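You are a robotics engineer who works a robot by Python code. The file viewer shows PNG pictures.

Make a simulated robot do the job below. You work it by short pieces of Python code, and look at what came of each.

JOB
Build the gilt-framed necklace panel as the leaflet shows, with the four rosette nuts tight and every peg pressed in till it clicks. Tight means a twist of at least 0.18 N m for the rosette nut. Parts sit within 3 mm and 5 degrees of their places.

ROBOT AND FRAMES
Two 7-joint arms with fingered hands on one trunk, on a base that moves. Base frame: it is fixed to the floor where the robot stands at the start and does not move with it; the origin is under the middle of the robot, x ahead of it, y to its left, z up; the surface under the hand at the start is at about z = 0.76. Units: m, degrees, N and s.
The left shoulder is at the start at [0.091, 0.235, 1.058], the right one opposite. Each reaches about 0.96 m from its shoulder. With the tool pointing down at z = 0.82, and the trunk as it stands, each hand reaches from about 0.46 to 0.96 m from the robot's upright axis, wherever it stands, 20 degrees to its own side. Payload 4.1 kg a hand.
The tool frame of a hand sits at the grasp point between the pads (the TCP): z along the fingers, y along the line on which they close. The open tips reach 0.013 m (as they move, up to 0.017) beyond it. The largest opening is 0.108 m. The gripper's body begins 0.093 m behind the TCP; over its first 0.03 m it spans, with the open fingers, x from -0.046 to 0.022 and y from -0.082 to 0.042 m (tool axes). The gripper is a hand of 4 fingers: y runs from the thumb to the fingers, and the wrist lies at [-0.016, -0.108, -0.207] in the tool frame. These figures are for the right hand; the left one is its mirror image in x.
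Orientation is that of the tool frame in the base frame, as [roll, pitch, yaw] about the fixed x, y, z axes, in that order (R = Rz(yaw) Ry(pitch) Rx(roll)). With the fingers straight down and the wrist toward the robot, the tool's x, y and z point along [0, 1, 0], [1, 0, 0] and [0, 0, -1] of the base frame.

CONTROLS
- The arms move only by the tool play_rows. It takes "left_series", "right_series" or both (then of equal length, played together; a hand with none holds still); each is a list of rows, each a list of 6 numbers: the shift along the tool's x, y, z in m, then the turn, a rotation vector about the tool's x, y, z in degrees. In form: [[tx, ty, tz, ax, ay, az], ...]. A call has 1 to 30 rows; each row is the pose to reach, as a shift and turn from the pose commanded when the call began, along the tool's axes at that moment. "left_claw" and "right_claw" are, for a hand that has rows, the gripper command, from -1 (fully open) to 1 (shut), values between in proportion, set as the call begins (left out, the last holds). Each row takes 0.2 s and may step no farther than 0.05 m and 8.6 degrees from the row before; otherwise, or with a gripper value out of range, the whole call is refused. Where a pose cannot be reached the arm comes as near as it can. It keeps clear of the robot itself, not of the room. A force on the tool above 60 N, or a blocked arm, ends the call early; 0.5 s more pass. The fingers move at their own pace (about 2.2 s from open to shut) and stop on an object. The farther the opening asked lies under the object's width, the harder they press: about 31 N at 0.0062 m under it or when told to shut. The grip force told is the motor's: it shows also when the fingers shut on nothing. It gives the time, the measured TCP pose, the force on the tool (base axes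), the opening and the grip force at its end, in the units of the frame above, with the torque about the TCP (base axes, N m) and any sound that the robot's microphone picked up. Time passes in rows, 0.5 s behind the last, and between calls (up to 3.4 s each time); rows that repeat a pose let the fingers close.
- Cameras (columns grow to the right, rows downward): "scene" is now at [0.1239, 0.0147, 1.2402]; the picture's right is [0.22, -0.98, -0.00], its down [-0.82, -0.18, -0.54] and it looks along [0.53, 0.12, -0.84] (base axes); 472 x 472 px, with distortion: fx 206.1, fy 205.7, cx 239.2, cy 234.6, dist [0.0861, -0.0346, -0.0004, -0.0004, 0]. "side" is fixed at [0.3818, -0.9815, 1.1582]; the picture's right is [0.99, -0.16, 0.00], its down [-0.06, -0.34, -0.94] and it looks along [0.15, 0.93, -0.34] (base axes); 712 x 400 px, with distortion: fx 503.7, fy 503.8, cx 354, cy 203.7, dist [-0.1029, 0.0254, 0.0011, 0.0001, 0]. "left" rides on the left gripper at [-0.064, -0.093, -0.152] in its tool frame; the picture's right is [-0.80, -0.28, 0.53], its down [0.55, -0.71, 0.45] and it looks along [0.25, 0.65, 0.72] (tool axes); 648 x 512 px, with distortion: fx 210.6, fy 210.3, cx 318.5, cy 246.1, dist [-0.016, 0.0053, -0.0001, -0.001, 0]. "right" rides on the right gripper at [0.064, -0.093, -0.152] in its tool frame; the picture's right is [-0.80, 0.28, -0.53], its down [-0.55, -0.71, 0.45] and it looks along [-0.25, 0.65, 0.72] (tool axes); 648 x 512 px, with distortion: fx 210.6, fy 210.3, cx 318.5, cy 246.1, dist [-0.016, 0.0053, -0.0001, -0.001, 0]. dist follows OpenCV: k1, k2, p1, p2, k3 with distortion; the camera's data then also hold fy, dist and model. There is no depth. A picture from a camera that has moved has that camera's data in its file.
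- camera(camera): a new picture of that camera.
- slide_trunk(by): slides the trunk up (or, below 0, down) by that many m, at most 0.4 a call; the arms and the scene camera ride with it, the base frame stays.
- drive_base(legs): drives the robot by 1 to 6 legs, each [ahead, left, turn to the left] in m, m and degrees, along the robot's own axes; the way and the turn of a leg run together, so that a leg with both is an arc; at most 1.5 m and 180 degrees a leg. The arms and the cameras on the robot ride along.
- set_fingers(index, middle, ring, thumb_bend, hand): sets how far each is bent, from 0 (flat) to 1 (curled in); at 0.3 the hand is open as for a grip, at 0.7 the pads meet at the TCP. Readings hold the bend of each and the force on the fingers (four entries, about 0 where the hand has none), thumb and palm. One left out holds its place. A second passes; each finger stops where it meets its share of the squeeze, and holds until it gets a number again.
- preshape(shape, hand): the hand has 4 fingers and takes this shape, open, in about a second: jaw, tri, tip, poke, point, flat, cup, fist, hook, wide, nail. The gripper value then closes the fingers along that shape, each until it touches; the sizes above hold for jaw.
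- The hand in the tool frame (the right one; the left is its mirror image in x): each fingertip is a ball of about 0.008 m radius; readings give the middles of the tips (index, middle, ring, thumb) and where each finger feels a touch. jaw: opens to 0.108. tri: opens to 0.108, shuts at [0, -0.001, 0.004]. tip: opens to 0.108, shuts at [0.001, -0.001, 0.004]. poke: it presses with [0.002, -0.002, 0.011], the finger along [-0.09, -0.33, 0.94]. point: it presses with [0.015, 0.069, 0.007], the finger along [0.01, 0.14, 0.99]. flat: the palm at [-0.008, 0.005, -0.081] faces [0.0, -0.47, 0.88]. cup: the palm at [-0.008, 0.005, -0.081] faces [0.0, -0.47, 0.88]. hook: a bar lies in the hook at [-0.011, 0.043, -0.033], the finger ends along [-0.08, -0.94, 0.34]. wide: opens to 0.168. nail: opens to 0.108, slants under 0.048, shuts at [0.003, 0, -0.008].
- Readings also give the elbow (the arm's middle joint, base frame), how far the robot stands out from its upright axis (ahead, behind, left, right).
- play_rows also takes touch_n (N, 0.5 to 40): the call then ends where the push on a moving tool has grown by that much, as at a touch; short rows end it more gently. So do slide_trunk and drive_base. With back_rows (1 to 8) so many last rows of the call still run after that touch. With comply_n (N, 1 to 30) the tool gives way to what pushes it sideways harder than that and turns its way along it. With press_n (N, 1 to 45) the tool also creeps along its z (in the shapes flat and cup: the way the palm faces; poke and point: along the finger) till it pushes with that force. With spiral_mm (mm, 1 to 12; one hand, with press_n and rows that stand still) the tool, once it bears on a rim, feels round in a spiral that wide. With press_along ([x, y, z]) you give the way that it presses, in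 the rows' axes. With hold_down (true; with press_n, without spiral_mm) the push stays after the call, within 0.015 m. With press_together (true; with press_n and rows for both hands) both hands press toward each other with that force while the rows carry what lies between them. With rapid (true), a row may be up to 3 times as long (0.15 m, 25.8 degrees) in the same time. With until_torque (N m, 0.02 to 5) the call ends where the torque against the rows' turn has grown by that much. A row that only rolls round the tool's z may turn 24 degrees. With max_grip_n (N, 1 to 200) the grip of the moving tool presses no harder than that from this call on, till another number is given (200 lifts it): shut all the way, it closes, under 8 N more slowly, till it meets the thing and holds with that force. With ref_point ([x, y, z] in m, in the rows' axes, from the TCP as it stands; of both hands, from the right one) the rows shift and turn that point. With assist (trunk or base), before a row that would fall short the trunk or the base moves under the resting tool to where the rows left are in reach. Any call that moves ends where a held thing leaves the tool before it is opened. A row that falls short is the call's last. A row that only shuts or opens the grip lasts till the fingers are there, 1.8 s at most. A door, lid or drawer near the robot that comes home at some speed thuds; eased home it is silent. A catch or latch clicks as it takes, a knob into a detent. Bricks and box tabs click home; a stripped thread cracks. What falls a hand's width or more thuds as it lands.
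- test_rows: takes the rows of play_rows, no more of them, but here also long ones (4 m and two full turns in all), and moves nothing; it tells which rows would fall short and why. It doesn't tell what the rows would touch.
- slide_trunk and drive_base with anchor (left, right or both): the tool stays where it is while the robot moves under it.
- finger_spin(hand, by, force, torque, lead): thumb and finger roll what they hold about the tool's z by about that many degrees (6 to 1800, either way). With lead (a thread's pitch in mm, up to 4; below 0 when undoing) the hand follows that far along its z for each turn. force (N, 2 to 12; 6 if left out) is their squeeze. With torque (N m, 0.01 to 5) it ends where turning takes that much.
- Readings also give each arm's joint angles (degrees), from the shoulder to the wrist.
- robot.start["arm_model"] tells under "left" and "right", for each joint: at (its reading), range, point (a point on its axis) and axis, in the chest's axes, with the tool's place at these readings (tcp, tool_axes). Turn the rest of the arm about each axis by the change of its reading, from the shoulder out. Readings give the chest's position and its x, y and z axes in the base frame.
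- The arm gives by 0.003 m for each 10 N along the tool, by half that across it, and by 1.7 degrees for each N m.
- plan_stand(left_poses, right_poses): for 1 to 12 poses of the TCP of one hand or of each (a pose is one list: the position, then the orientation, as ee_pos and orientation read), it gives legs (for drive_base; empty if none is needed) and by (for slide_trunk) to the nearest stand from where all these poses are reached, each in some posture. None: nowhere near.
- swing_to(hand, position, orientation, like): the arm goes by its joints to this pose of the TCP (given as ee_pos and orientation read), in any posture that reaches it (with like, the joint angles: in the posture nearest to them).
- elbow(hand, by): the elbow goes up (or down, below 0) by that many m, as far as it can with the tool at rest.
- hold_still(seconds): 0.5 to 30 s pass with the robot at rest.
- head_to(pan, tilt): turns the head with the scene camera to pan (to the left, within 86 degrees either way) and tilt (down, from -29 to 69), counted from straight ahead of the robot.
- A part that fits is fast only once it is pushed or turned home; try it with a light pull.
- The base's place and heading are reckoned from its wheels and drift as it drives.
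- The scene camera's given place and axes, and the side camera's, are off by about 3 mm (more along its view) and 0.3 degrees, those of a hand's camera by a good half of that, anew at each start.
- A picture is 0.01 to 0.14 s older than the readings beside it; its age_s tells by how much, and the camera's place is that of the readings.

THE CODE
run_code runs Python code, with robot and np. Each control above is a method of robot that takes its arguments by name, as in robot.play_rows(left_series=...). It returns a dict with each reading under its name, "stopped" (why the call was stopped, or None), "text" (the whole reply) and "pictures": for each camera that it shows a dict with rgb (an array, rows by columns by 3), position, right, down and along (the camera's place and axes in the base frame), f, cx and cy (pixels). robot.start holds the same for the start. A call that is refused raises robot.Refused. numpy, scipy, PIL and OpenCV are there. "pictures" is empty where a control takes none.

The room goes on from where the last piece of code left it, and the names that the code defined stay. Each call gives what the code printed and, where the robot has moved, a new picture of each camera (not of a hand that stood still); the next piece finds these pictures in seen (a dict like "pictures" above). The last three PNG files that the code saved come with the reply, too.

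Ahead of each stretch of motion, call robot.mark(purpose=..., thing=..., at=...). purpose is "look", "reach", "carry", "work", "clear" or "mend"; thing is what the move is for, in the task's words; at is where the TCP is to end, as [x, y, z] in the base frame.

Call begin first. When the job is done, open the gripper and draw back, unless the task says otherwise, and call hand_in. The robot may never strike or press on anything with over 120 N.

Request:
begin()

```text
The code runs in /workdir/runs/start0.
time_s: 0.0
left_ee_pos: [0.6516, 0.1765, 1.0292]
left_orientation: [-179.9, 0.1, 90.0]
left_contact_force: [-0.9, -0.1, 0.2]
left_wrist_torque: [0.01, 0.0, 0.02]
left_width: 0.1076
left_finger_force: 0.0
left_shape: jaw
left_bend: [0.3, 0.3, 0.3, 0.3]
left_finger forces: [0.1, 0.1, 0.0, 0.0, 0.0, 0.0]
left_fingertips: [[-0.0091, 0.0607, 0.004], [0.0099, 0.0617, 0.0051], [0.0276, 0.0618, -0.0002], [0.0071, -0.061, 0.0014]]
left_joint angles: [71.9, 50.4, -35.9, 116.6, 60.8, -107.3, 64.9]
left_elbow: [0.4156, 0.4435, 1.0414]
right_ee_pos: [0.6234, -0.2833, 1.0602]
right_orientation: [-179.9, 0.1, 90.0]
right_contact_force: [0.2, 0.1, 0.0]
right_wrist_torque: [0.02, -0.03, 0.03]
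right_width: 0.1076
right_finger_force: 0.1
right_shape: jaw
right_bend: [0.3, 0.3, 0.3, 0.3]
right_finger forces: [0.1, 0.0, 0.1, 0.1, 0.1, 0.0]
right_fingertips: [[0.0089, 0.0608, 0.0043], [-0.0096, 0.0623, 0.0035], [-0.0284, 0.0619, -0.0001], [-0.0071, -0.0607, 0.0025]]
right_joint angles: [75.9, 71.4, -35.9, 96.8, -104.7, 93.5, -141.7]
right_elbow: [0.3295, -0.5297, 1.1185]
trunk travel left (down, up): [-0.55, 0.39]
robot x, y, heading: [0.0041, -0.0017, 0.1]
stands out: [0.732, 0.289, 0.523, 0.612]
chest position: [0.004, -0.0009, 1.0427]
chest axes: [[1.0, 0.0, -0.0044], [0.0, 1.0, 0.0005], [0.0044, -0.0005, 1.0]]
head pan, tilt: [12.7, 56.8]
at 0 s; pictures: scene, right, left, side
```

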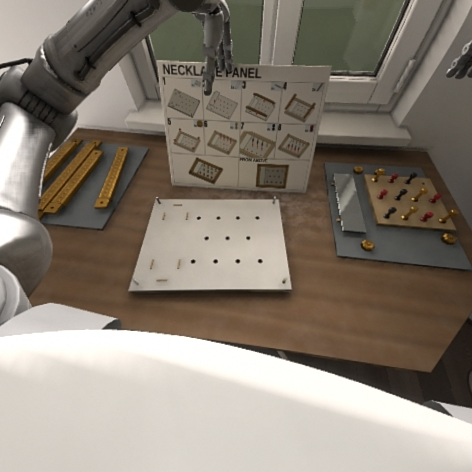

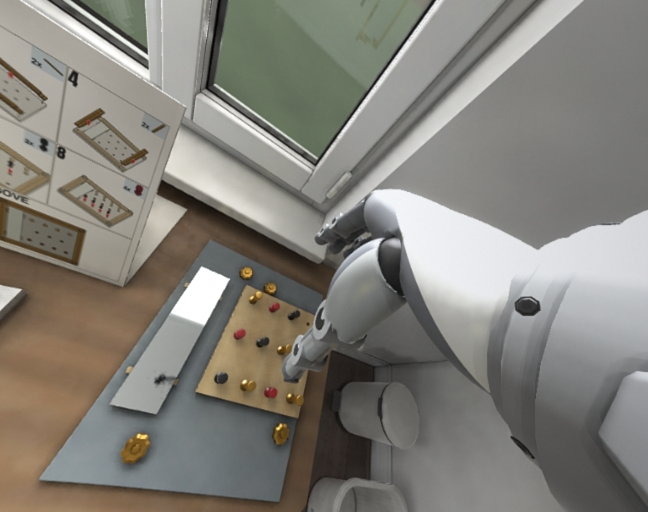

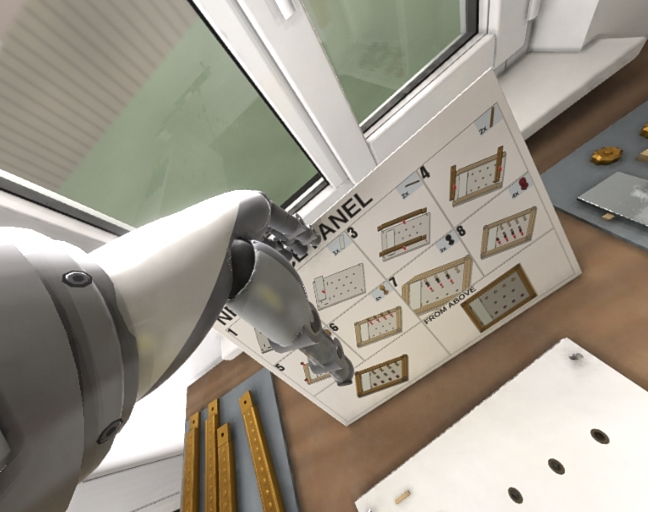

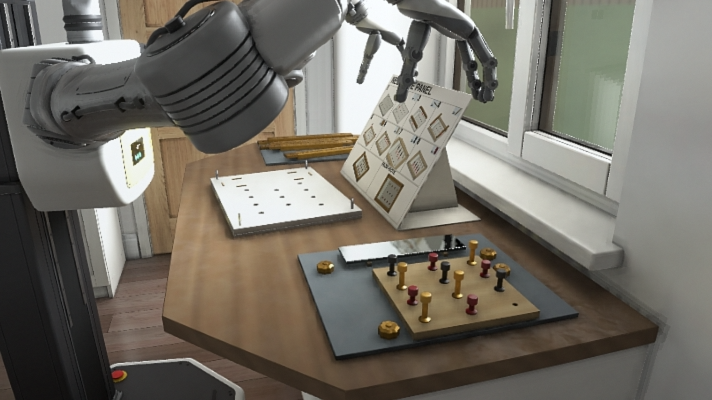

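```python
import cv2, os
from PIL import Image
print(os.getcwd())
P=robot.start['pictures']
for k,v in P.items():
    print(k,{a:(b if a!='rgb' else b.shape) for a,b in v.items()})
print([k for k in robot.start.keys()])
print(robot.start['arm_model'])
def crop(img,box,s,name):
    x0,y0,x1,y1=box
    im=Image.fromarray(np.asarray(img)[y0:y1,x0:x1]).resize((int((x1-x0)*s),int((y1-y0)*s)),Image.BICUBIC)
    im.save(name)
crop(P['scene']['rgb'],(150,55,340,200),6,'a.png')
crop(P['left']['rgb'],(210,60,590,430),3.2,'b.png')
crop(P['right']['rgb'],(0,20,200,290),4.5,'c.png')
```

```text
/workdir/runs/start0
scene {'position': array([0.1239, 0.0147, 1.2402]), 'right': array([ 0.2193, -0.9757, -0.0015]), 'down': array([-0.819 , -0.1832, -0.5438]), 'along': array([ 0.5303,  0.1205, -0.8392]), 'f': 206.1, 'cx': 239.2, 'cy': 234.6, 'fy': 205.7, 'dist': array([ 0.0861, -0.0346, -0.0004, -0.0004,  0.    ]), 'model': 'radial', 'age_s': 0.041, 'rgb': (472, 472, 3)}
right {'position': array([ 0.5308, -0.2187,  1.211 ]), 'right': array([ 0.283 , -0.7974,  0.533 ]), 'down': array([-0.7052, -0.5496, -0.4479]), 'along': array([ 0.6502, -0.249 , -0.7178]), 'f': 210.6, 'cx': 318.5, 'cy': 246.1, 'fy': 210.3, 'dist': array([-0.016 ,  0.0053, -0.0001, -0.001 ,  0.    ]), 'model': 'radial', 'age_s': 0.022, 'rgb': (512, 648, 3)}
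left {'position': array([0.5594, 0.1128, 1.1818]), 'right': array([-0.2834, -0.7986, -0.5309]), 'down': array([-0.7065,  0.5482, -0.4476]), 'along': array([ 0.6485,  0.2482, -0.7196]), 'f': 210.6, 'cx': 318.5, 'cy': 246.1, 'fy': 210.3, 'dist': array([-0.016 ,  0.0053, -0.0001, -0.001 ,  0.    ]), 'model': 'radial', 'age_s': 0.03, 'rgb': (512, 648, 3)}
side {'position': array([ 0.3818, -0.9815,  1.1582]), 'right': array([ 0.9865, -0.1638,  0.    ]), 'down': array([-0.0562, -0.3388, -0.9392]), 'along': array([ 0.1538,  0.9265, -0.3434]), 'f': 503.7, 'cx': 354.0, 'cy': 203.7, 'fy': 503.8, 'dist': array([-1.029e-01,  2.540e-02,  1.100e-03,  1.000e-04,  0.000e+00]), 'model': 'radial', 'age_s': 0.074, 'rgb': (400, 712, 3)}
['stopped', 'text', 'time_s', 'left_ee_pos', 'left_orientation', 'left_contact_force', 'left_wrist_torque', 'left_width', 'left_finger_force', 'left_shape', 'left_bend', 'left_finger forces', 'left_fingertips', 'left_joint angles', 'left_elbow', 'right_ee_pos', 'right_orientation', 'right_contact_force', 'right_wrist_torque', 'right_width', 'right_finger_force', 'right_shape', 'right_bend', 'right_finger forces', 'right_fingertips', 'right_joint angles', 'right_elbow', 'trunk travel left (down, up)', 'robot x, y, heading', 'stands out', 'chest position', 'chest axes', 'head pan, tilt', 'pictures', 'arm_model']
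{'left': {'at': [71.85, 50.43, -35.87, 116.56, 60.81, -107.31, 64.92], 'range': [[-66.0, 170.0], [-23.0, 147.0], [-147.0, 147.0], [2.0, 144.0], [-164.0, 164.0], [-115.0, 115.0], [-172.0, 172.0]], 'point': [[0.0654, 0.1662, 0.0005], [0.086, 0.2354, 0.0149], [0.1774, 0.3044, 0.0052], [0.408, 0.4443, -0.0015], [0.4532, 0.3606, 0.0542], [0.5318, 0.1943, 0.1984], [0.5652, 0.1943, 0.1547]], 'axis': [[0.0013, -0.9555, -0.295], [0.3075, -0.2803, 0.9093], [-0.7952, -0.6006, 0.0837], [0.2433, -0.4425, -0.8631], [-0.1413, 0.8642, -0.4829], [-0.719, -0.4249, -0.55], [-0.6076, 0.0001, 0.7942]], 'slides': [False, False, False, False, False, False, False], 'tcp': [0.6415, 0.178, -0.0077], 'tool_axes': [[-0.0008, 1.0, -0.0007], [1.0, 0.0008, 0.0073], [0.0073, -0.0007, -1.0]]}, 'right': {'at': [75.94, 71.43, -35.9, 96.84, -104.72, 93.54, -141.69], 'range': [[-66.0, 170.0], [-23.0, 147.0], [-147.0, 147.0], [2.0, 144.0], [-164.0, 164.0], [-115.0, 115.0], [-172.0, 172.0]], 'point': [[0.0654, -0.1651, 0.0007], [0.0864, -0.2338, 0.0165], [0.1515, -0.3277, 0.0288], [0.324, -0.5301, 0.0746], [0.4059, -0.4883, 0.1354], [0.5049, -0.2982, 0.2287], [0.5383, -0.2982, 0.185]], 'axis': [[-0.0013, -0.9552, 0.296], [-0.2389, -0.2872, -0.9276], [0.5664, -0.8172, 0.1071], [-0.4988, -0.2364, 0.8339], [0.584, 0.6192, 0.5249], [-0.4927, 0.7843, -0.3771], [0.6079, 0.0001, -0.794]], 'slides': [False, False, False, False, False, False, False], 'tcp': [0.6147, -0.282, 0.0226], 'tool_axes': [[-0.0006, 1.0, -0.0004], [1.0, 0.0006, 0.0077], [0.0077, -0.0003, -1.0]]}}
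at 0 s; pictures: a.png, b.png, c.png
```

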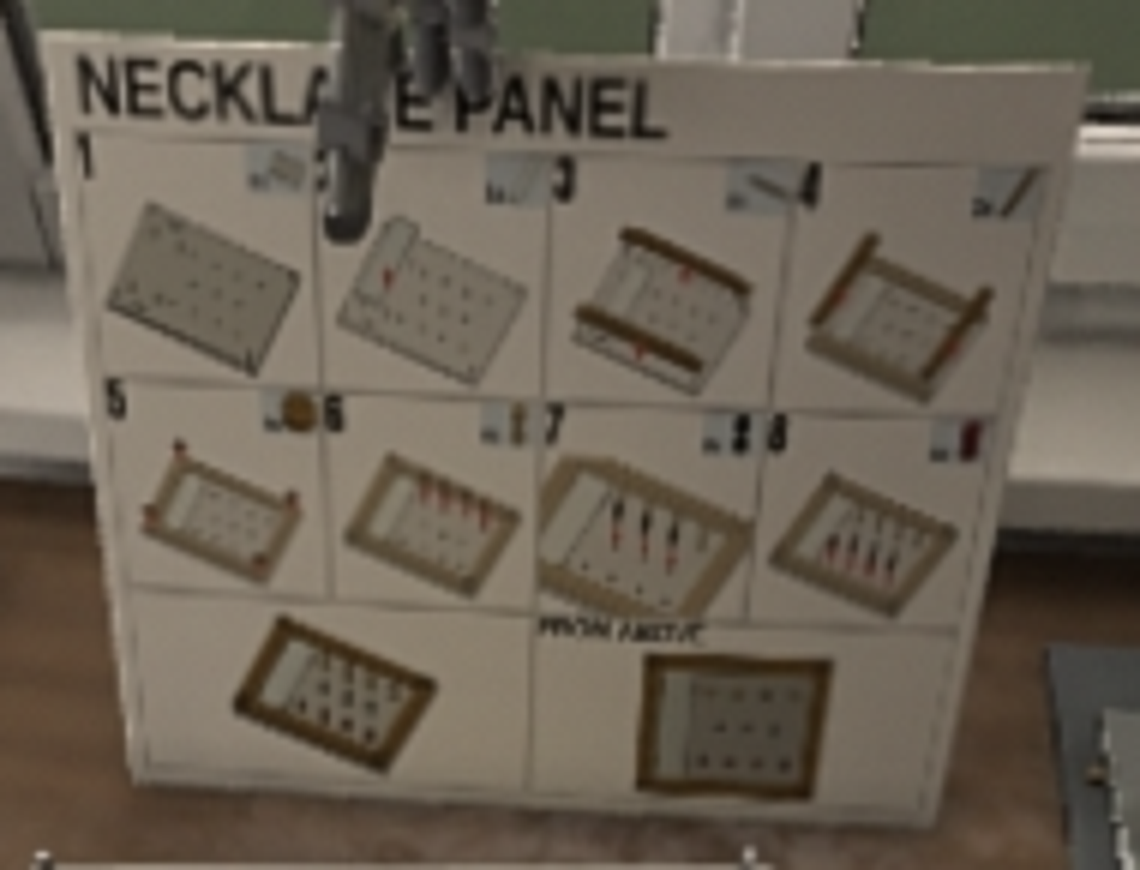

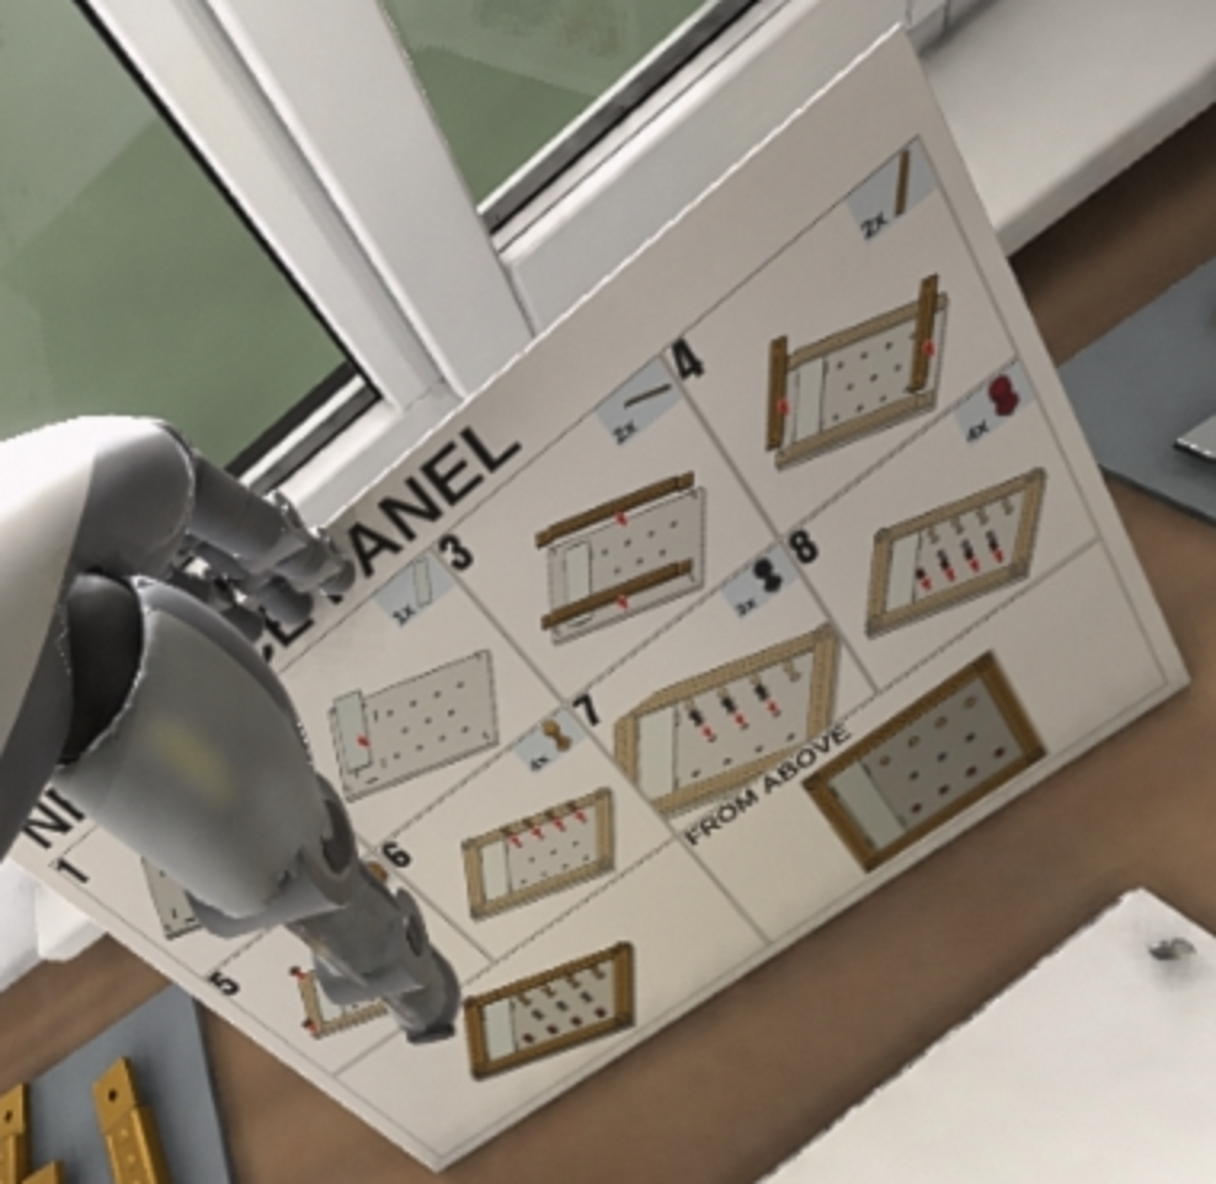

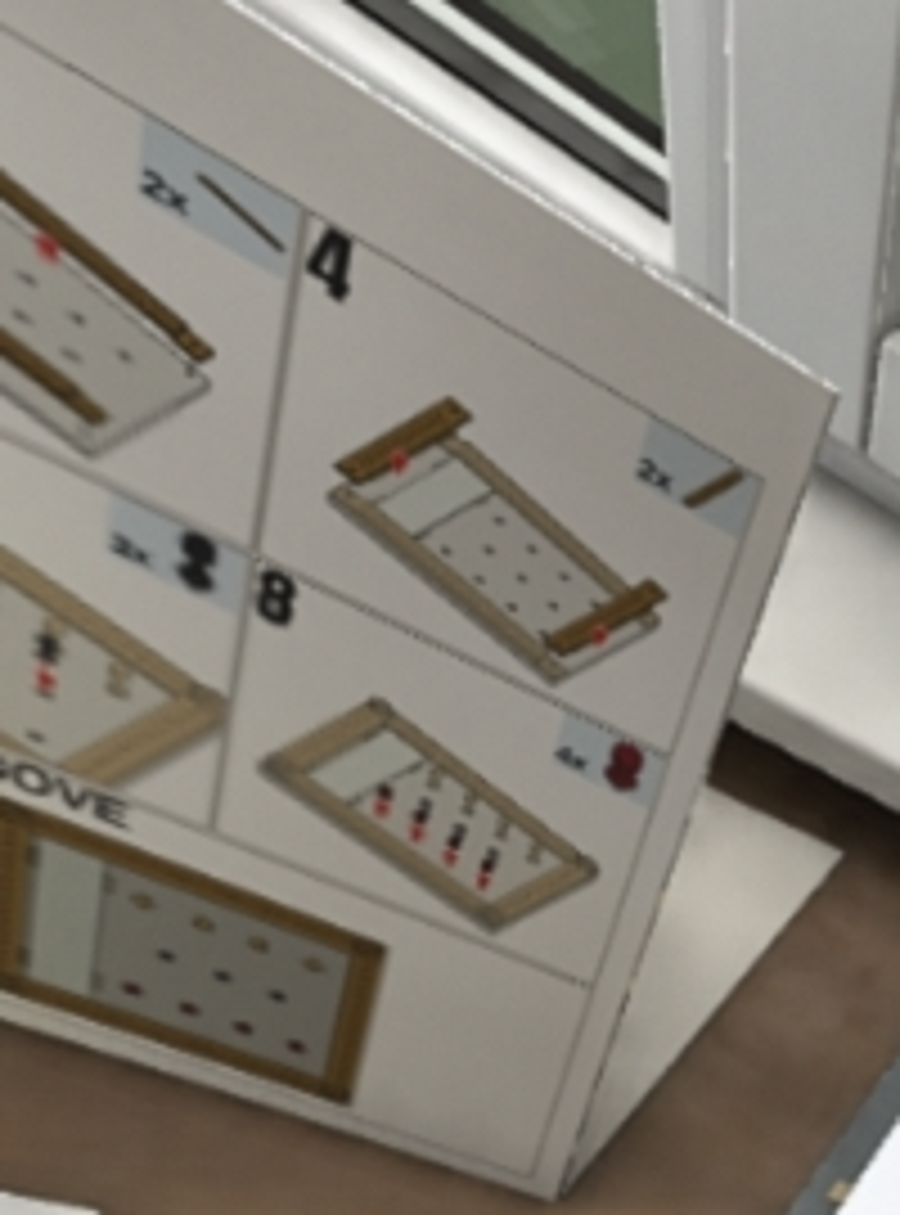

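```python
def grab(cam,n=6):
    ims=[]
    for i in range(n):
        r=robot.camera(camera=cam)
        p=r['pictures'][cam]
        ims.append(p['rgb'].astype(np.float32))
    p=dict(p); p['rgb']=np.clip(np.mean(ims,0)+0.5,0,255).astype(np.uint8)
    return p
import time
t=time.time()
S0={c:grab(c,4) for c in ['scene','side','left','right']}
print(time.time()-t)
crop(S0['scene']['rgb'],(115,185,305,305),7,'a.png')
crop(S0['scene']['rgb'],(20,125,160,240),8,'b.png')
crop(S0['scene']['rgb'],(315,150,472,280),8,'c.png')
```

```text
15.670805931091309
at 0 s; pictures: a.png, b.png, c.png
```

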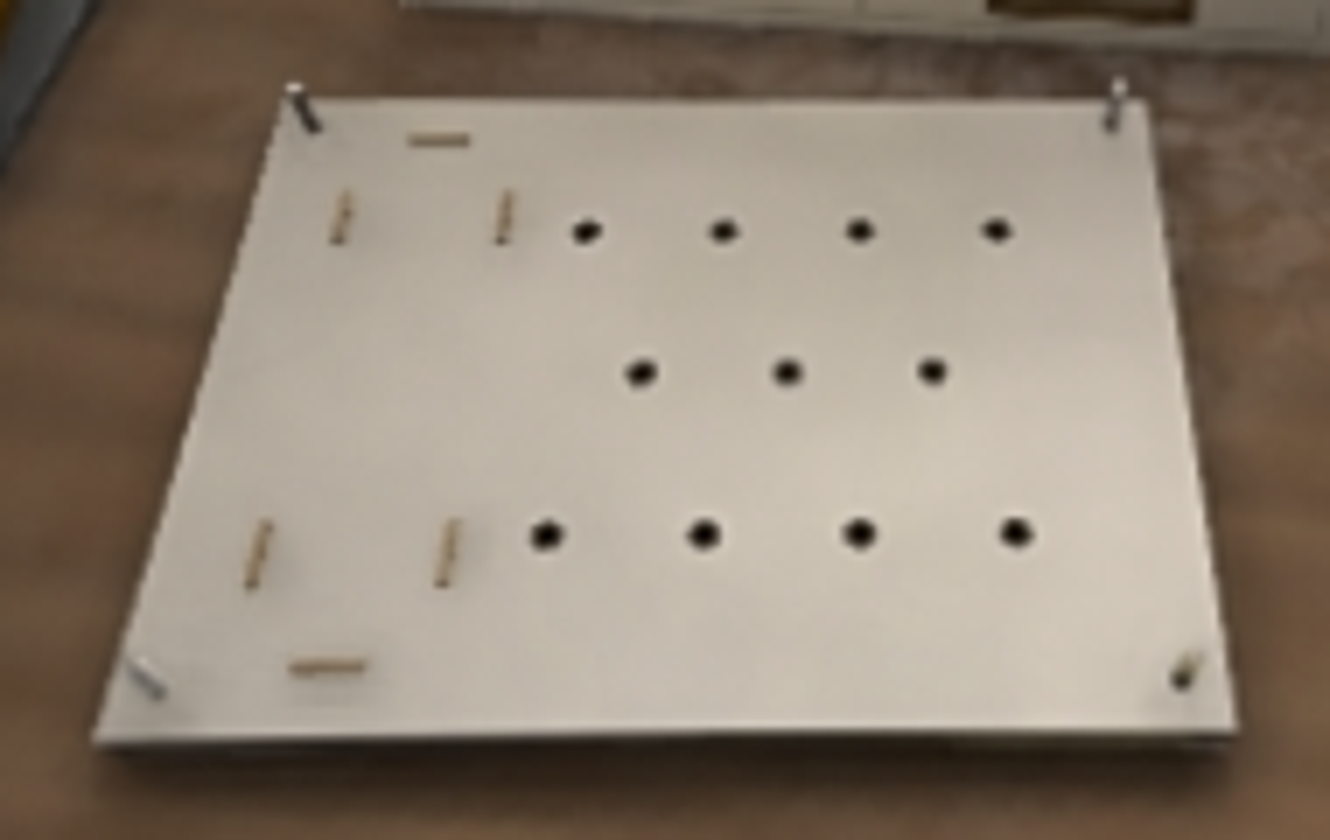

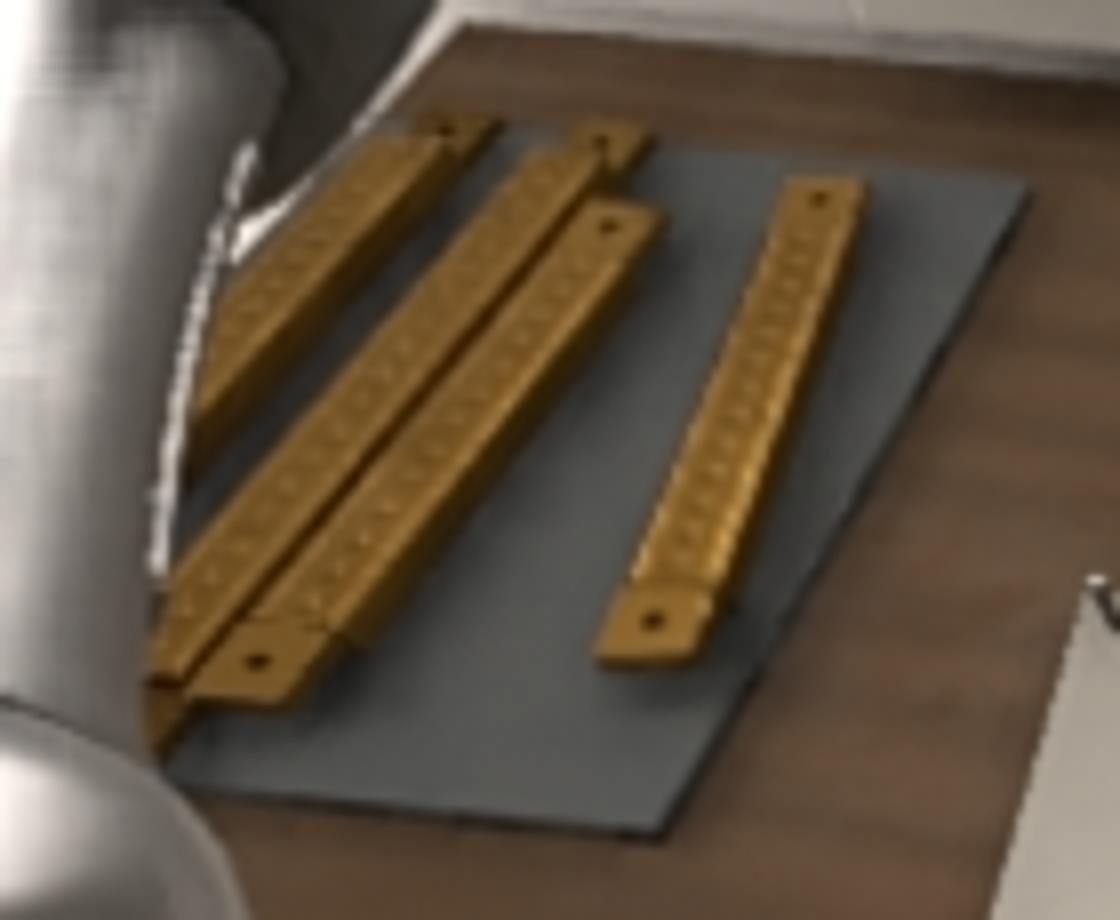

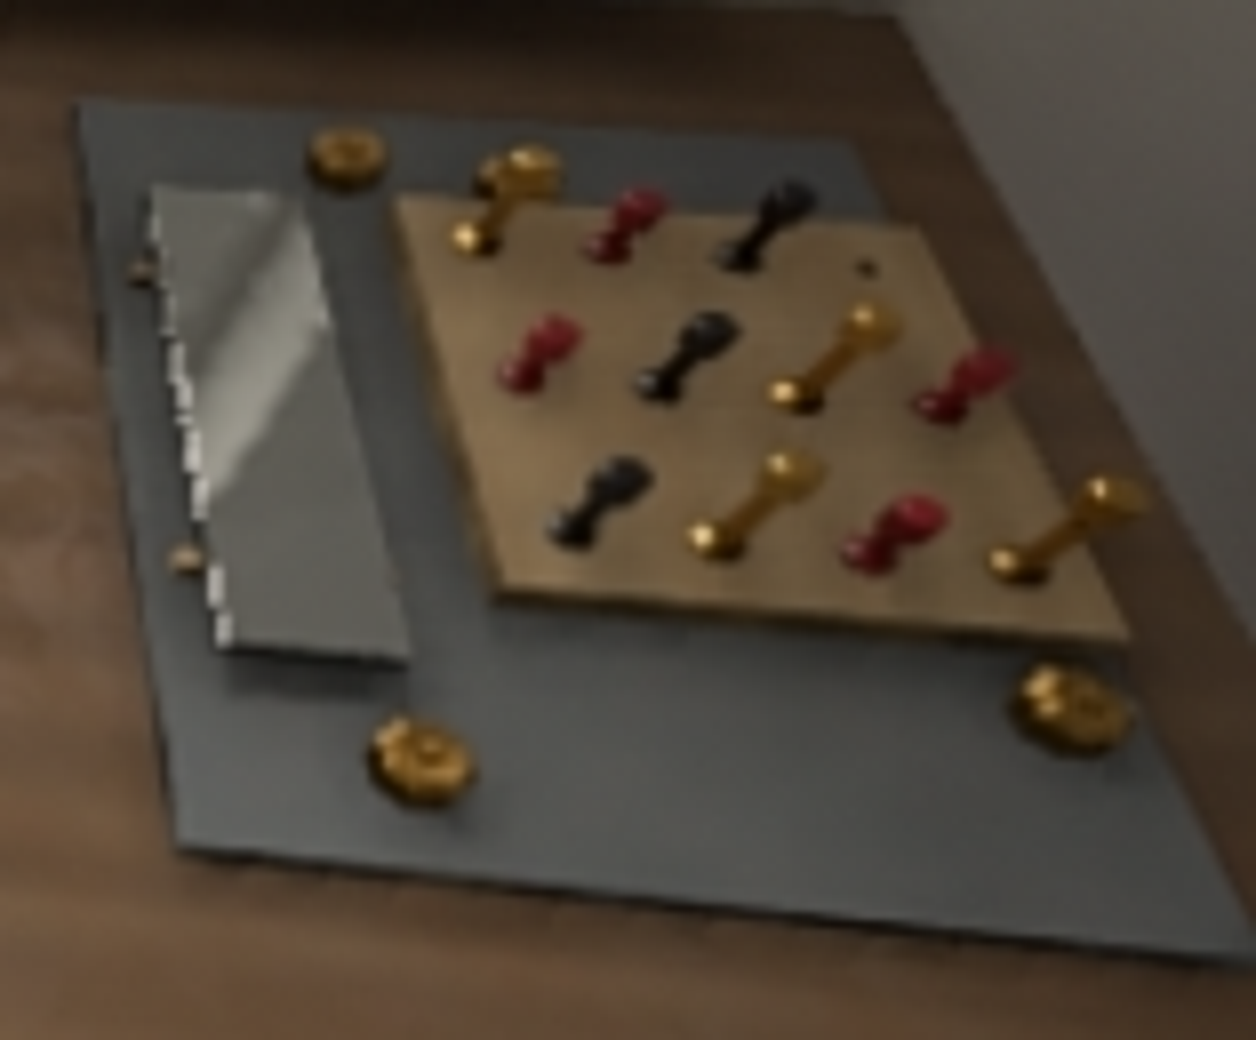

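```python
crop(S0['side']['rgb'],(290,220,590,370),5,'a.png')
crop(S0['side']['rgb'],(195,125,385,245),7.5,'b.png')
crop(S0['right']['rgb'],(90,250,330,480),5.5,'c.png')
```

```text
at 0 s; pictures: a.png, b.png, c.png
```

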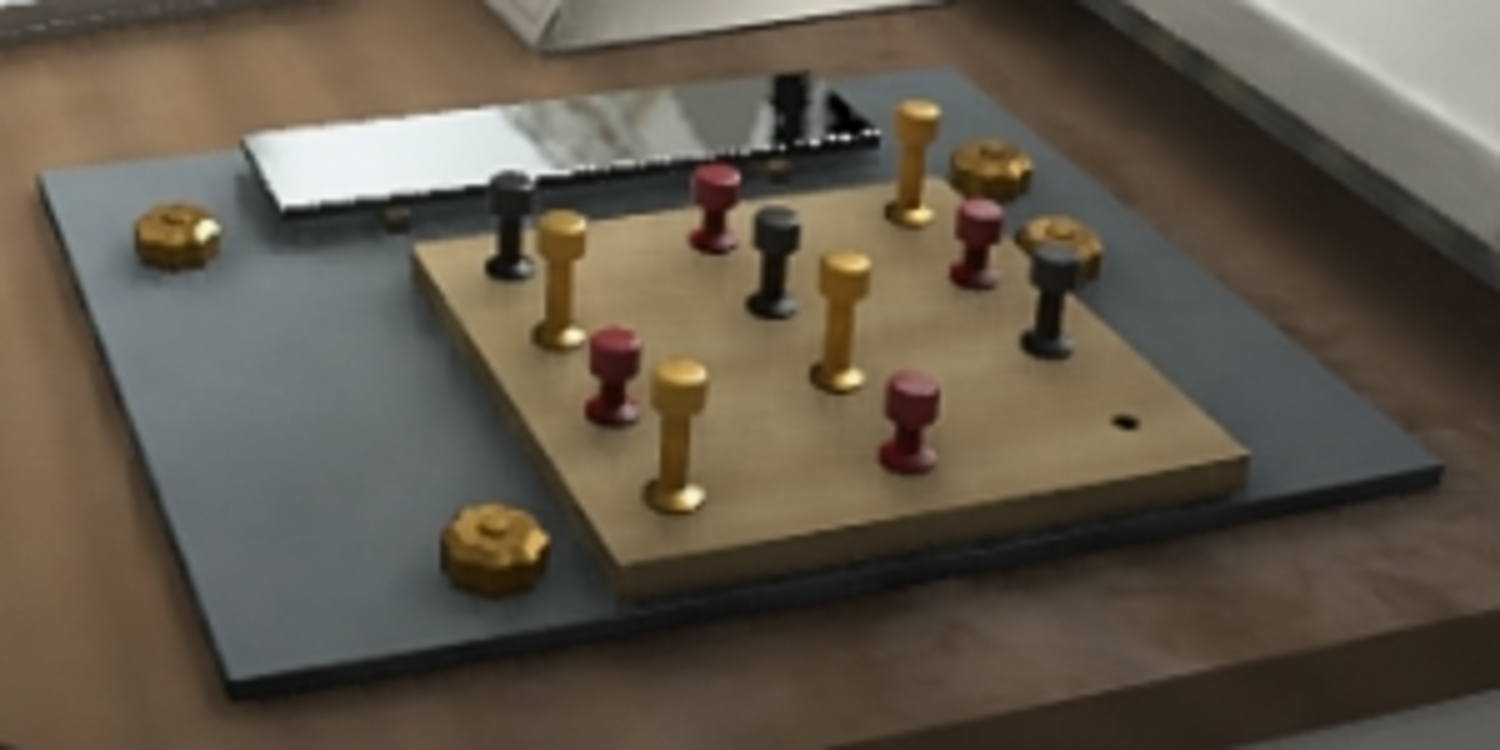

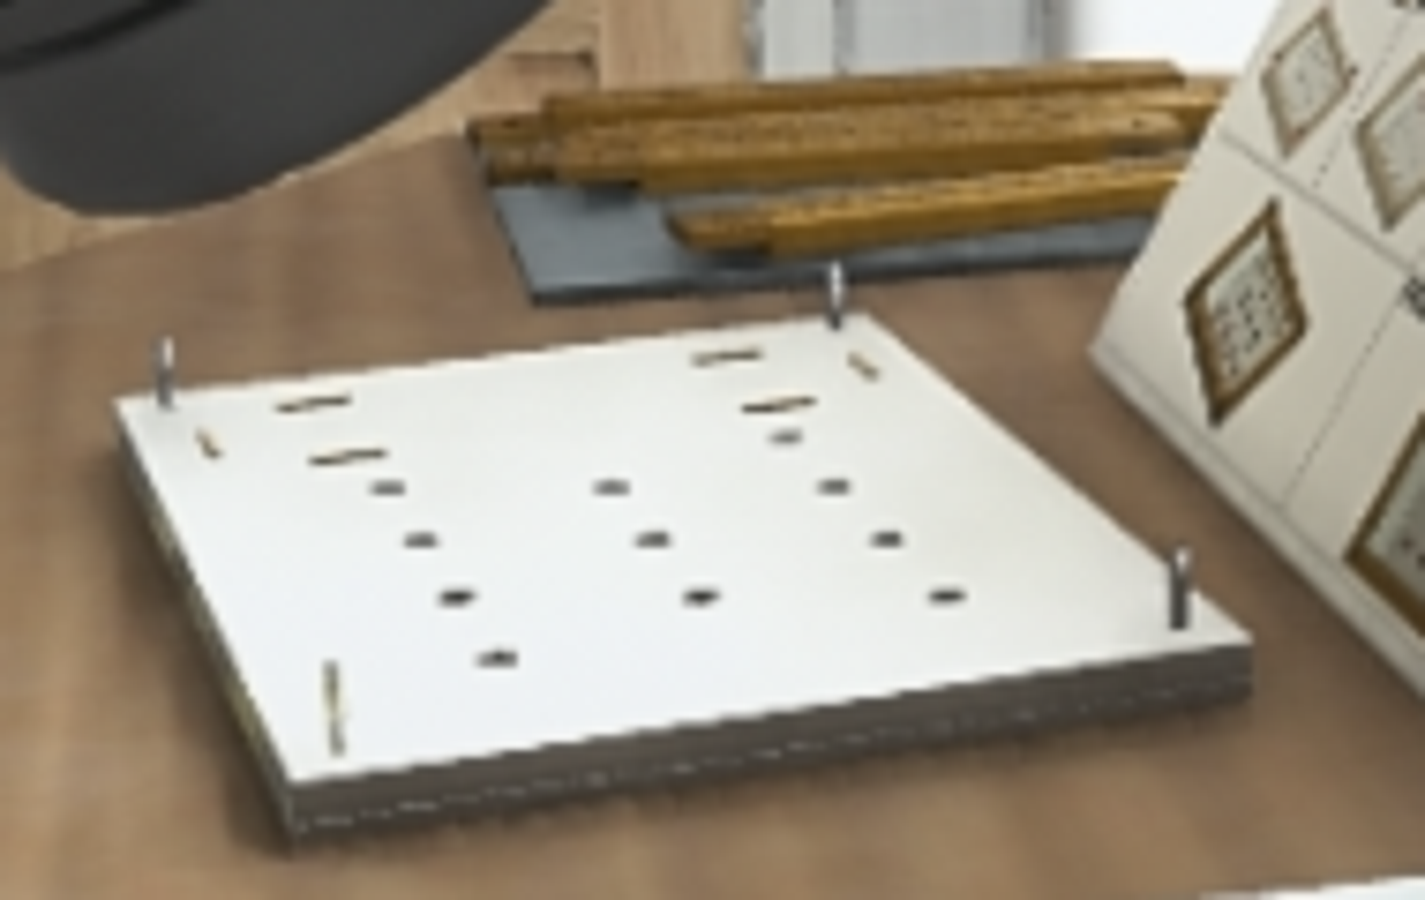

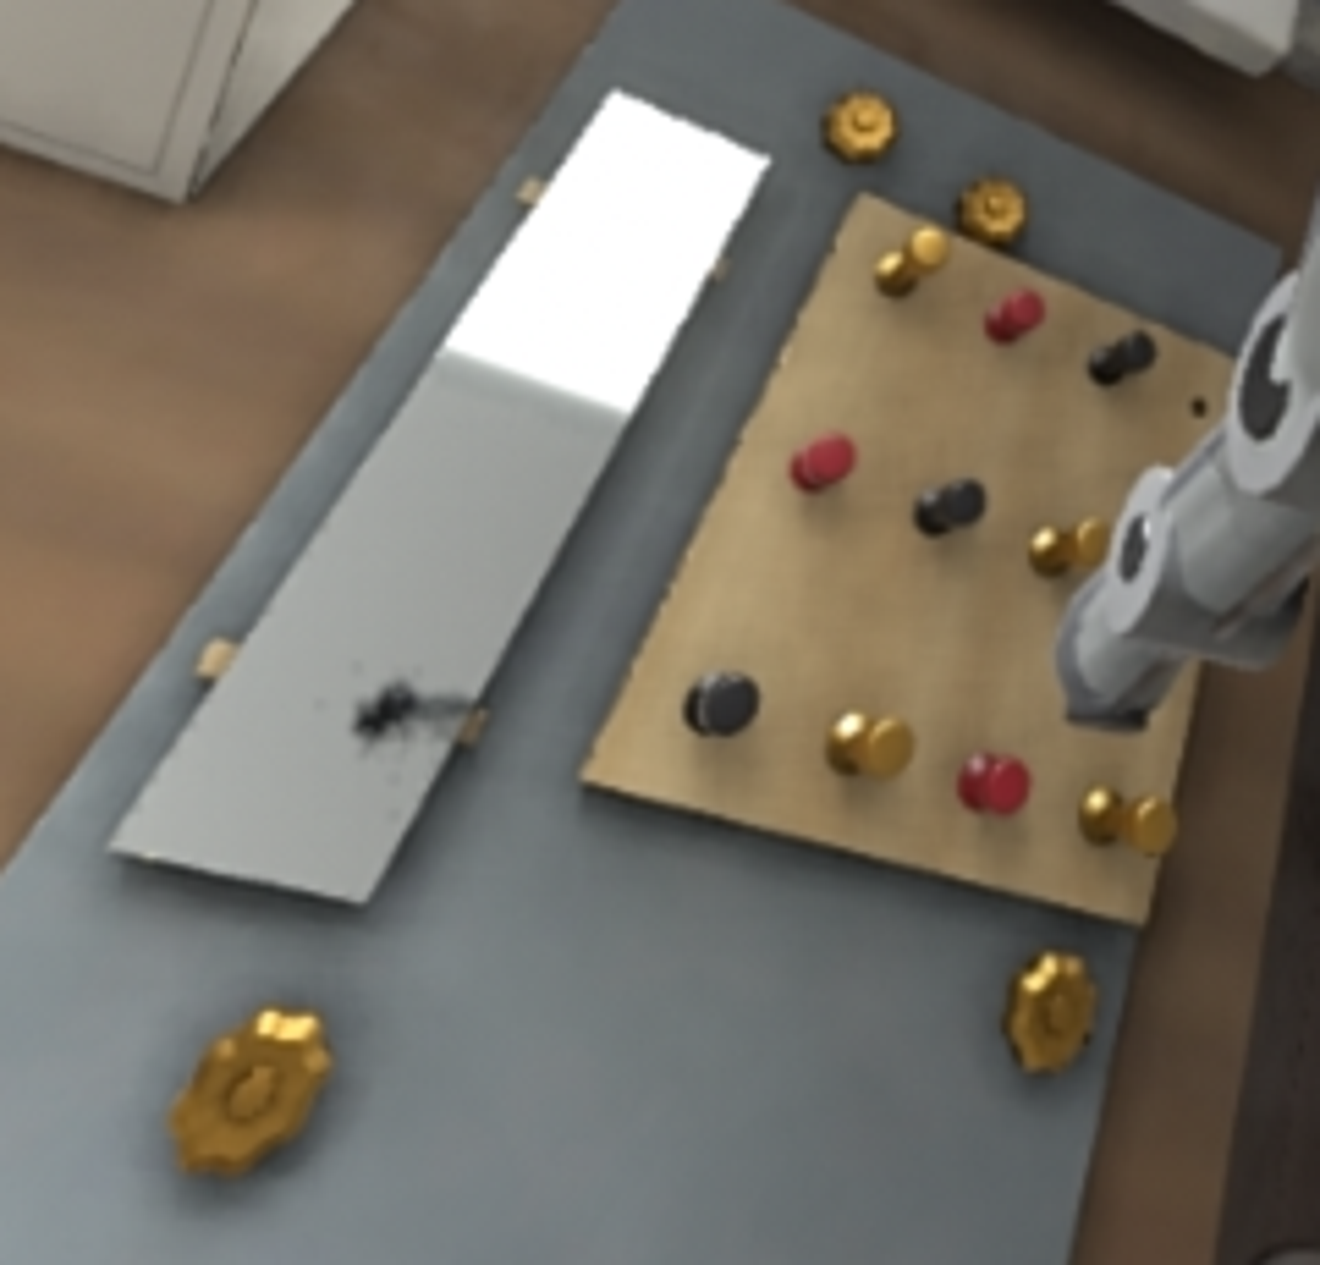

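```python
lib=r'''
import numpy as np, cv2
from PIL import Image, ImageDraw
from scipy.spatial.transform import Rotation as Rot
from scipy.optimize import least_squares
np.set_printoptions(precision=4,suppress=True,linewidth=160)
def camK(p): return np.array([[p['f'],0,p['cx']],[0,p.get('fy',p['f']),p['cy']],[0,0,1.]])
def camR(p):
    M=np.array([p['right'],p['down'],p['along']],float)
    U,_,Vt=np.linalg.svd(M); return U@Vt
def proj(p,X):
    X=np.asarray(X,float); sh=X.shape[:-1]
    c=(X.reshape(-1,3)-p['position'])@camR(p).T
    x=c[:,0]/c[:,2]; y=c[:,1]/c[:,2]; r2=x*x+y*y
    k1,k2,p1,p2,k3=p['dist']
    f=1+k1*r2+k2*r2**2+k3*r2**3
    xd=x*f+2*p1*x*y+p2*(r2+2*x*x); yd=y*f+p1*(r2+2*y*y)+2*p2*x*y
    return np.stack([p['f']*xd+p['cx'],p.get('fy',p['f'])*yd+p['cy']],-1).reshape(sh+(2,))
def ray(p,uv):
    uv=np.asarray(uv,float).reshape(-1,1,2)
    n=cv2.undistortPointsIter(uv,camK(p),np.array(p['dist'],float),None,None,(cv2.TERM_CRITERIA_COUNT|cv2.TERM_CRITERIA_EPS,60,1e-10)).reshape(-1,2)
    d=np.c_[n,np.ones(len(n))]@camR(p)
    d/=np.linalg.norm(d,axis=1,keepdims=True)
    return d if len(d)>1 else d[0]
def onz(p,uv,z):
    d=np.atleast_2d(ray(p,uv)); t=(z-p['position'][2])/d[:,2]
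    X=p['position']+d*t[:,None]
    return X if len(X)>1 else X[0]
def tri(obs):
    A=np.zeros((3,3)); b=np.zeros(3)
    for p,uv in obs:
        d=ray(p,uv); M=np.eye(3)-np.outer(d,d); A+=M; b+=M@p['position']
    X=np.linalg.solve(A,b)
    return X,[np.round(proj(p,X)-uv,2) for p,uv in obs]
def crop(img,box,s,name=None,gam=1.0):
    x0,y0,x1,y1=box
    a=np.asarray(img)[y0:y1,x0:x1]
    if gam!=1: a=(255*(a/255.)**gam).astype(np.uint8)
    im=Image.fromarray(a).resize((int((x1-x0)*s),int((y1-y0)*s)),Image.BICUBIC)
    if name: im.save(name)
    return im
def uc(box,s,pts):
    return np.asarray(pts,float)/s+np.array(box[:2])-0.5
def ortho(p,z,xr,yr,res=0.0005,name=None,grid=0.02,gam=1.0):
    # picture up = +x, picture left = +y
    xs=np.arange(xr[1],xr[0],-res); ys=np.arange(yr[1],yr[0],-res)
    X,Y=np.meshgrid(xs,ys,indexing='ij')
    Pw=np.stack([X,Y,np.full_like(X,z)],-1)
    uv=proj(p,Pw).astype(np.float32)
    bad=((Pw-p['position'])@camR(p)[2])<0.01
    uv[bad]=-10
    a=cv2.remap(np.ascontiguousarray(p['rgb']),uv[...,0],uv[...,1],cv2.INTER_CUBIC)
    if gam!=1: a=(255*(a/255.)**gam).astype(np.uint8)
    im=Image.fromarray(a)
    if grid:
        d=ImageDraw.Draw(im)
        gx=np.arange(np.ceil(xr[0]/grid)*grid,xr[1],grid); gy=np.arange(np.ceil(yr[0]/grid)*grid,yr[1],grid)
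        for x in gx:
            r=(xr[1]-x)/res; d.text((0,r-5),'%.3f'%x,fill=(0,255,255))
            for y in gy:
                c=(yr[1]-y)/res; d.line([c-2,r,c+2,r],fill=(0,255,255)); d.line([c,r-2,c,r+2],fill=(0,255,255))
        for y in gy:
            c=(yr[1]-y)/res; d.text((c-14,0),'%.3f'%y,fill=(0,255,255))
    if name: im.save(name)
    return im
def blob(img,uv,r=4,dark=True):
    g=np.asarray(img).astype(float).mean(2)
    u,v=uv
    for it in range(3):
        x0,y0=int(round(u)),int(round(v))
        w=g[y0-r:y0+r+1,x0-r:x0+r+1]
        edge=np.r_[w[0],w[-1],w[:,0],w[:,-1]]; bg=np.median(edge)
        m=(bg-w) if dark else (w-bg)
        m=np.clip(m-0.2*m.max(),0,None)
        yy,xx=np.mgrid[y0-r:y0+r+1,x0-r:x0+r+1]
        u,v=(m*xx).sum()/m.sum(),(m*yy).sum()/m.sum()
    return np.array([u,v])
'''
open('lib.py','w').write(lib); exec(lib)
sc,sd,L0,R0=S0['scene'],S0['side'],S0['left'],S0['right']
bs=((115,185),7); bd=((195,125),7.5)
hs=uc(*bs,[(587,232),(723,231),(860,230),(996,230),(641,373),(787,372),(932,371),(547,535),(704,534),(860,533),(1016,532)])
hd=uc(*bd,[(785,437),(833,487),(886,540),(946,596),(611,487),(653,539),(701,597),(388,487),(421,540),(457,597),(497,658)])
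hs=np.array([blob(sc['rgb'],u,4) for u in hs]); hd=np.array([blob(sd['rgb'],u,3) for u in hd])
for a,b in zip(hs,hd): print(a,b,*tri([(sc,a),(sd,b)]))
cs=uc(*bs,[(283,97),(1145,100),(1238,730),(95,738)]); cd=uc(*bd,[(862,312),(1252,638),(292,781),(113,401)])
for a,b in zip(cs,cd): print('corner',*tri([(sc,a),(sd,b)]))
ts=uc(*bs,[(295,88),(1121,82),(1193,655),(133,660)]); td=uc(*bd,[(835,262),(1183,548),(331,661),(165,338)])
for a,b in zip(ts,td): print('studtop',*tri([(sc,a),(sd,b)]))
ts=uc(*bs,[(314,127),(1111,127),(1182,680),(160,692)]); td=uc(*bd,[(836,326),(1179,626),(337,752),(166,405)])
for a,b in zip(ts,td): print('studbase',*tri([(sc,a),(sd,b)]))
crop(L0['rgb'],(340,325,648,512),4.5,'a.png')
crop(L0['rgb'],(170,360,310,512),8,'b.png')
crop(L0['rgb'],(540,100,648,260),8,'c.png')
```

```text
[198.3425 217.6654] [299.4685 182.783 ] [0.443  0.2038 0.7821] [array([-0.  ,  0.15]), array([ 0.13, -0.12])]
[217.9235 217.5977] [305.7975 189.444 ] [0.4549 0.1507 0.7819] [array([-0.  ,  0.29]), array([ 0.26, -0.23])]
[237.4159 217.4864] [312.8629 196.4702] [0.467  0.0977 0.782 ] [array([-0.01,  0.33]), array([ 0.3 , -0.27])]
[256.9012 217.4082] [320.8017 204.0103] [0.4795 0.0446 0.782 ] [array([-0.01,  0.23]), array([ 0.22, -0.2 ])]
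[206.2131 237.8317] [276.127  189.5451] [0.3849 0.1627 0.7812] [array([-0.  ,  0.09]), array([ 0.08, -0.06])]
[227.0675 237.7375] [281.7186 196.5186] [0.3967 0.1094 0.7815] [array([-0.  ,  0.16]), array([ 0.15, -0.11])]
[247.7397 237.5895] [287.9443 204.1567] [0.4088 0.0565 0.7815] [array([-0.  ,  0.23]), array([ 0.22, -0.17])]
[192.6247 261.0497] [246.3063 189.6142] [0.3143 0.1747 0.7808] [array([ 0.  , -0.06]), array([-0.05,  0.03])]
[215.1726 260.8938] [250.6778 196.5996] [0.3262 0.1211 0.7811] [array([-0.  ,  0.01]), array([ 0.01, -0.  ])]
[237.3941 260.7615] [255.41   204.2265] [0.3381 0.0681 0.7812] [array([-0. ,  0.1]), array([ 0.09, -0.06])]
[259.6644 260.6203] [261.0564 212.4058] [0.3506 0.015  0.7813] [array([0.  , 0.02]), array([ 0.02, -0.01])]
corner [0.4801 0.348  0.7835] [array([0.03, 0.58]), array([ 0.43, -0.44])]
corner [ 0.5606 -0.0043  0.7826] [array([-0.02,  0.32]), array([ 0.3 , -0.32])]
corner [ 0.2979 -0.0655  0.7816] [array([-0.01, -0.16]), array([-0.16,  0.08])]
corner [0.2173 0.2887 0.7805] [array([-0.03,  0.19]), array([ 0.15, -0.07])]
studtop [0.4688 0.3291 0.807 ] [array([0.01, 0.17]), array([ 0.12, -0.13])]
studtop [0.5434 0.0072 0.8071] [array([-0.04,  0.67]), array([ 0.6 , -0.64])]
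studtop [ 0.309  -0.0457  0.8065] [array([-0.  , -0.07]), array([-0.06,  0.03])]
studtop [0.2376 0.2756 0.8053] [array([ 0.02, -0.16]), array([-0.12,  0.06])]
studbase [0.4687 0.3294 0.7834] [array([0.01, 0.3 ]), array([ 0.23, -0.23])]
studbase [0.5418 0.0076 0.783 ] [array([-0.02,  0.38]), array([ 0.36, -0.37])]
studbase [ 0.3094 -0.0466  0.7816] [array([0.02, 0.29]), array([ 0.3 , -0.15])]
studbase [0.2357 0.2762 0.7815] [array([ 0.02, -0.18]), array([-0.14,  0.07])]
at 0 s; pictures: a.png, b.png, c.png
```

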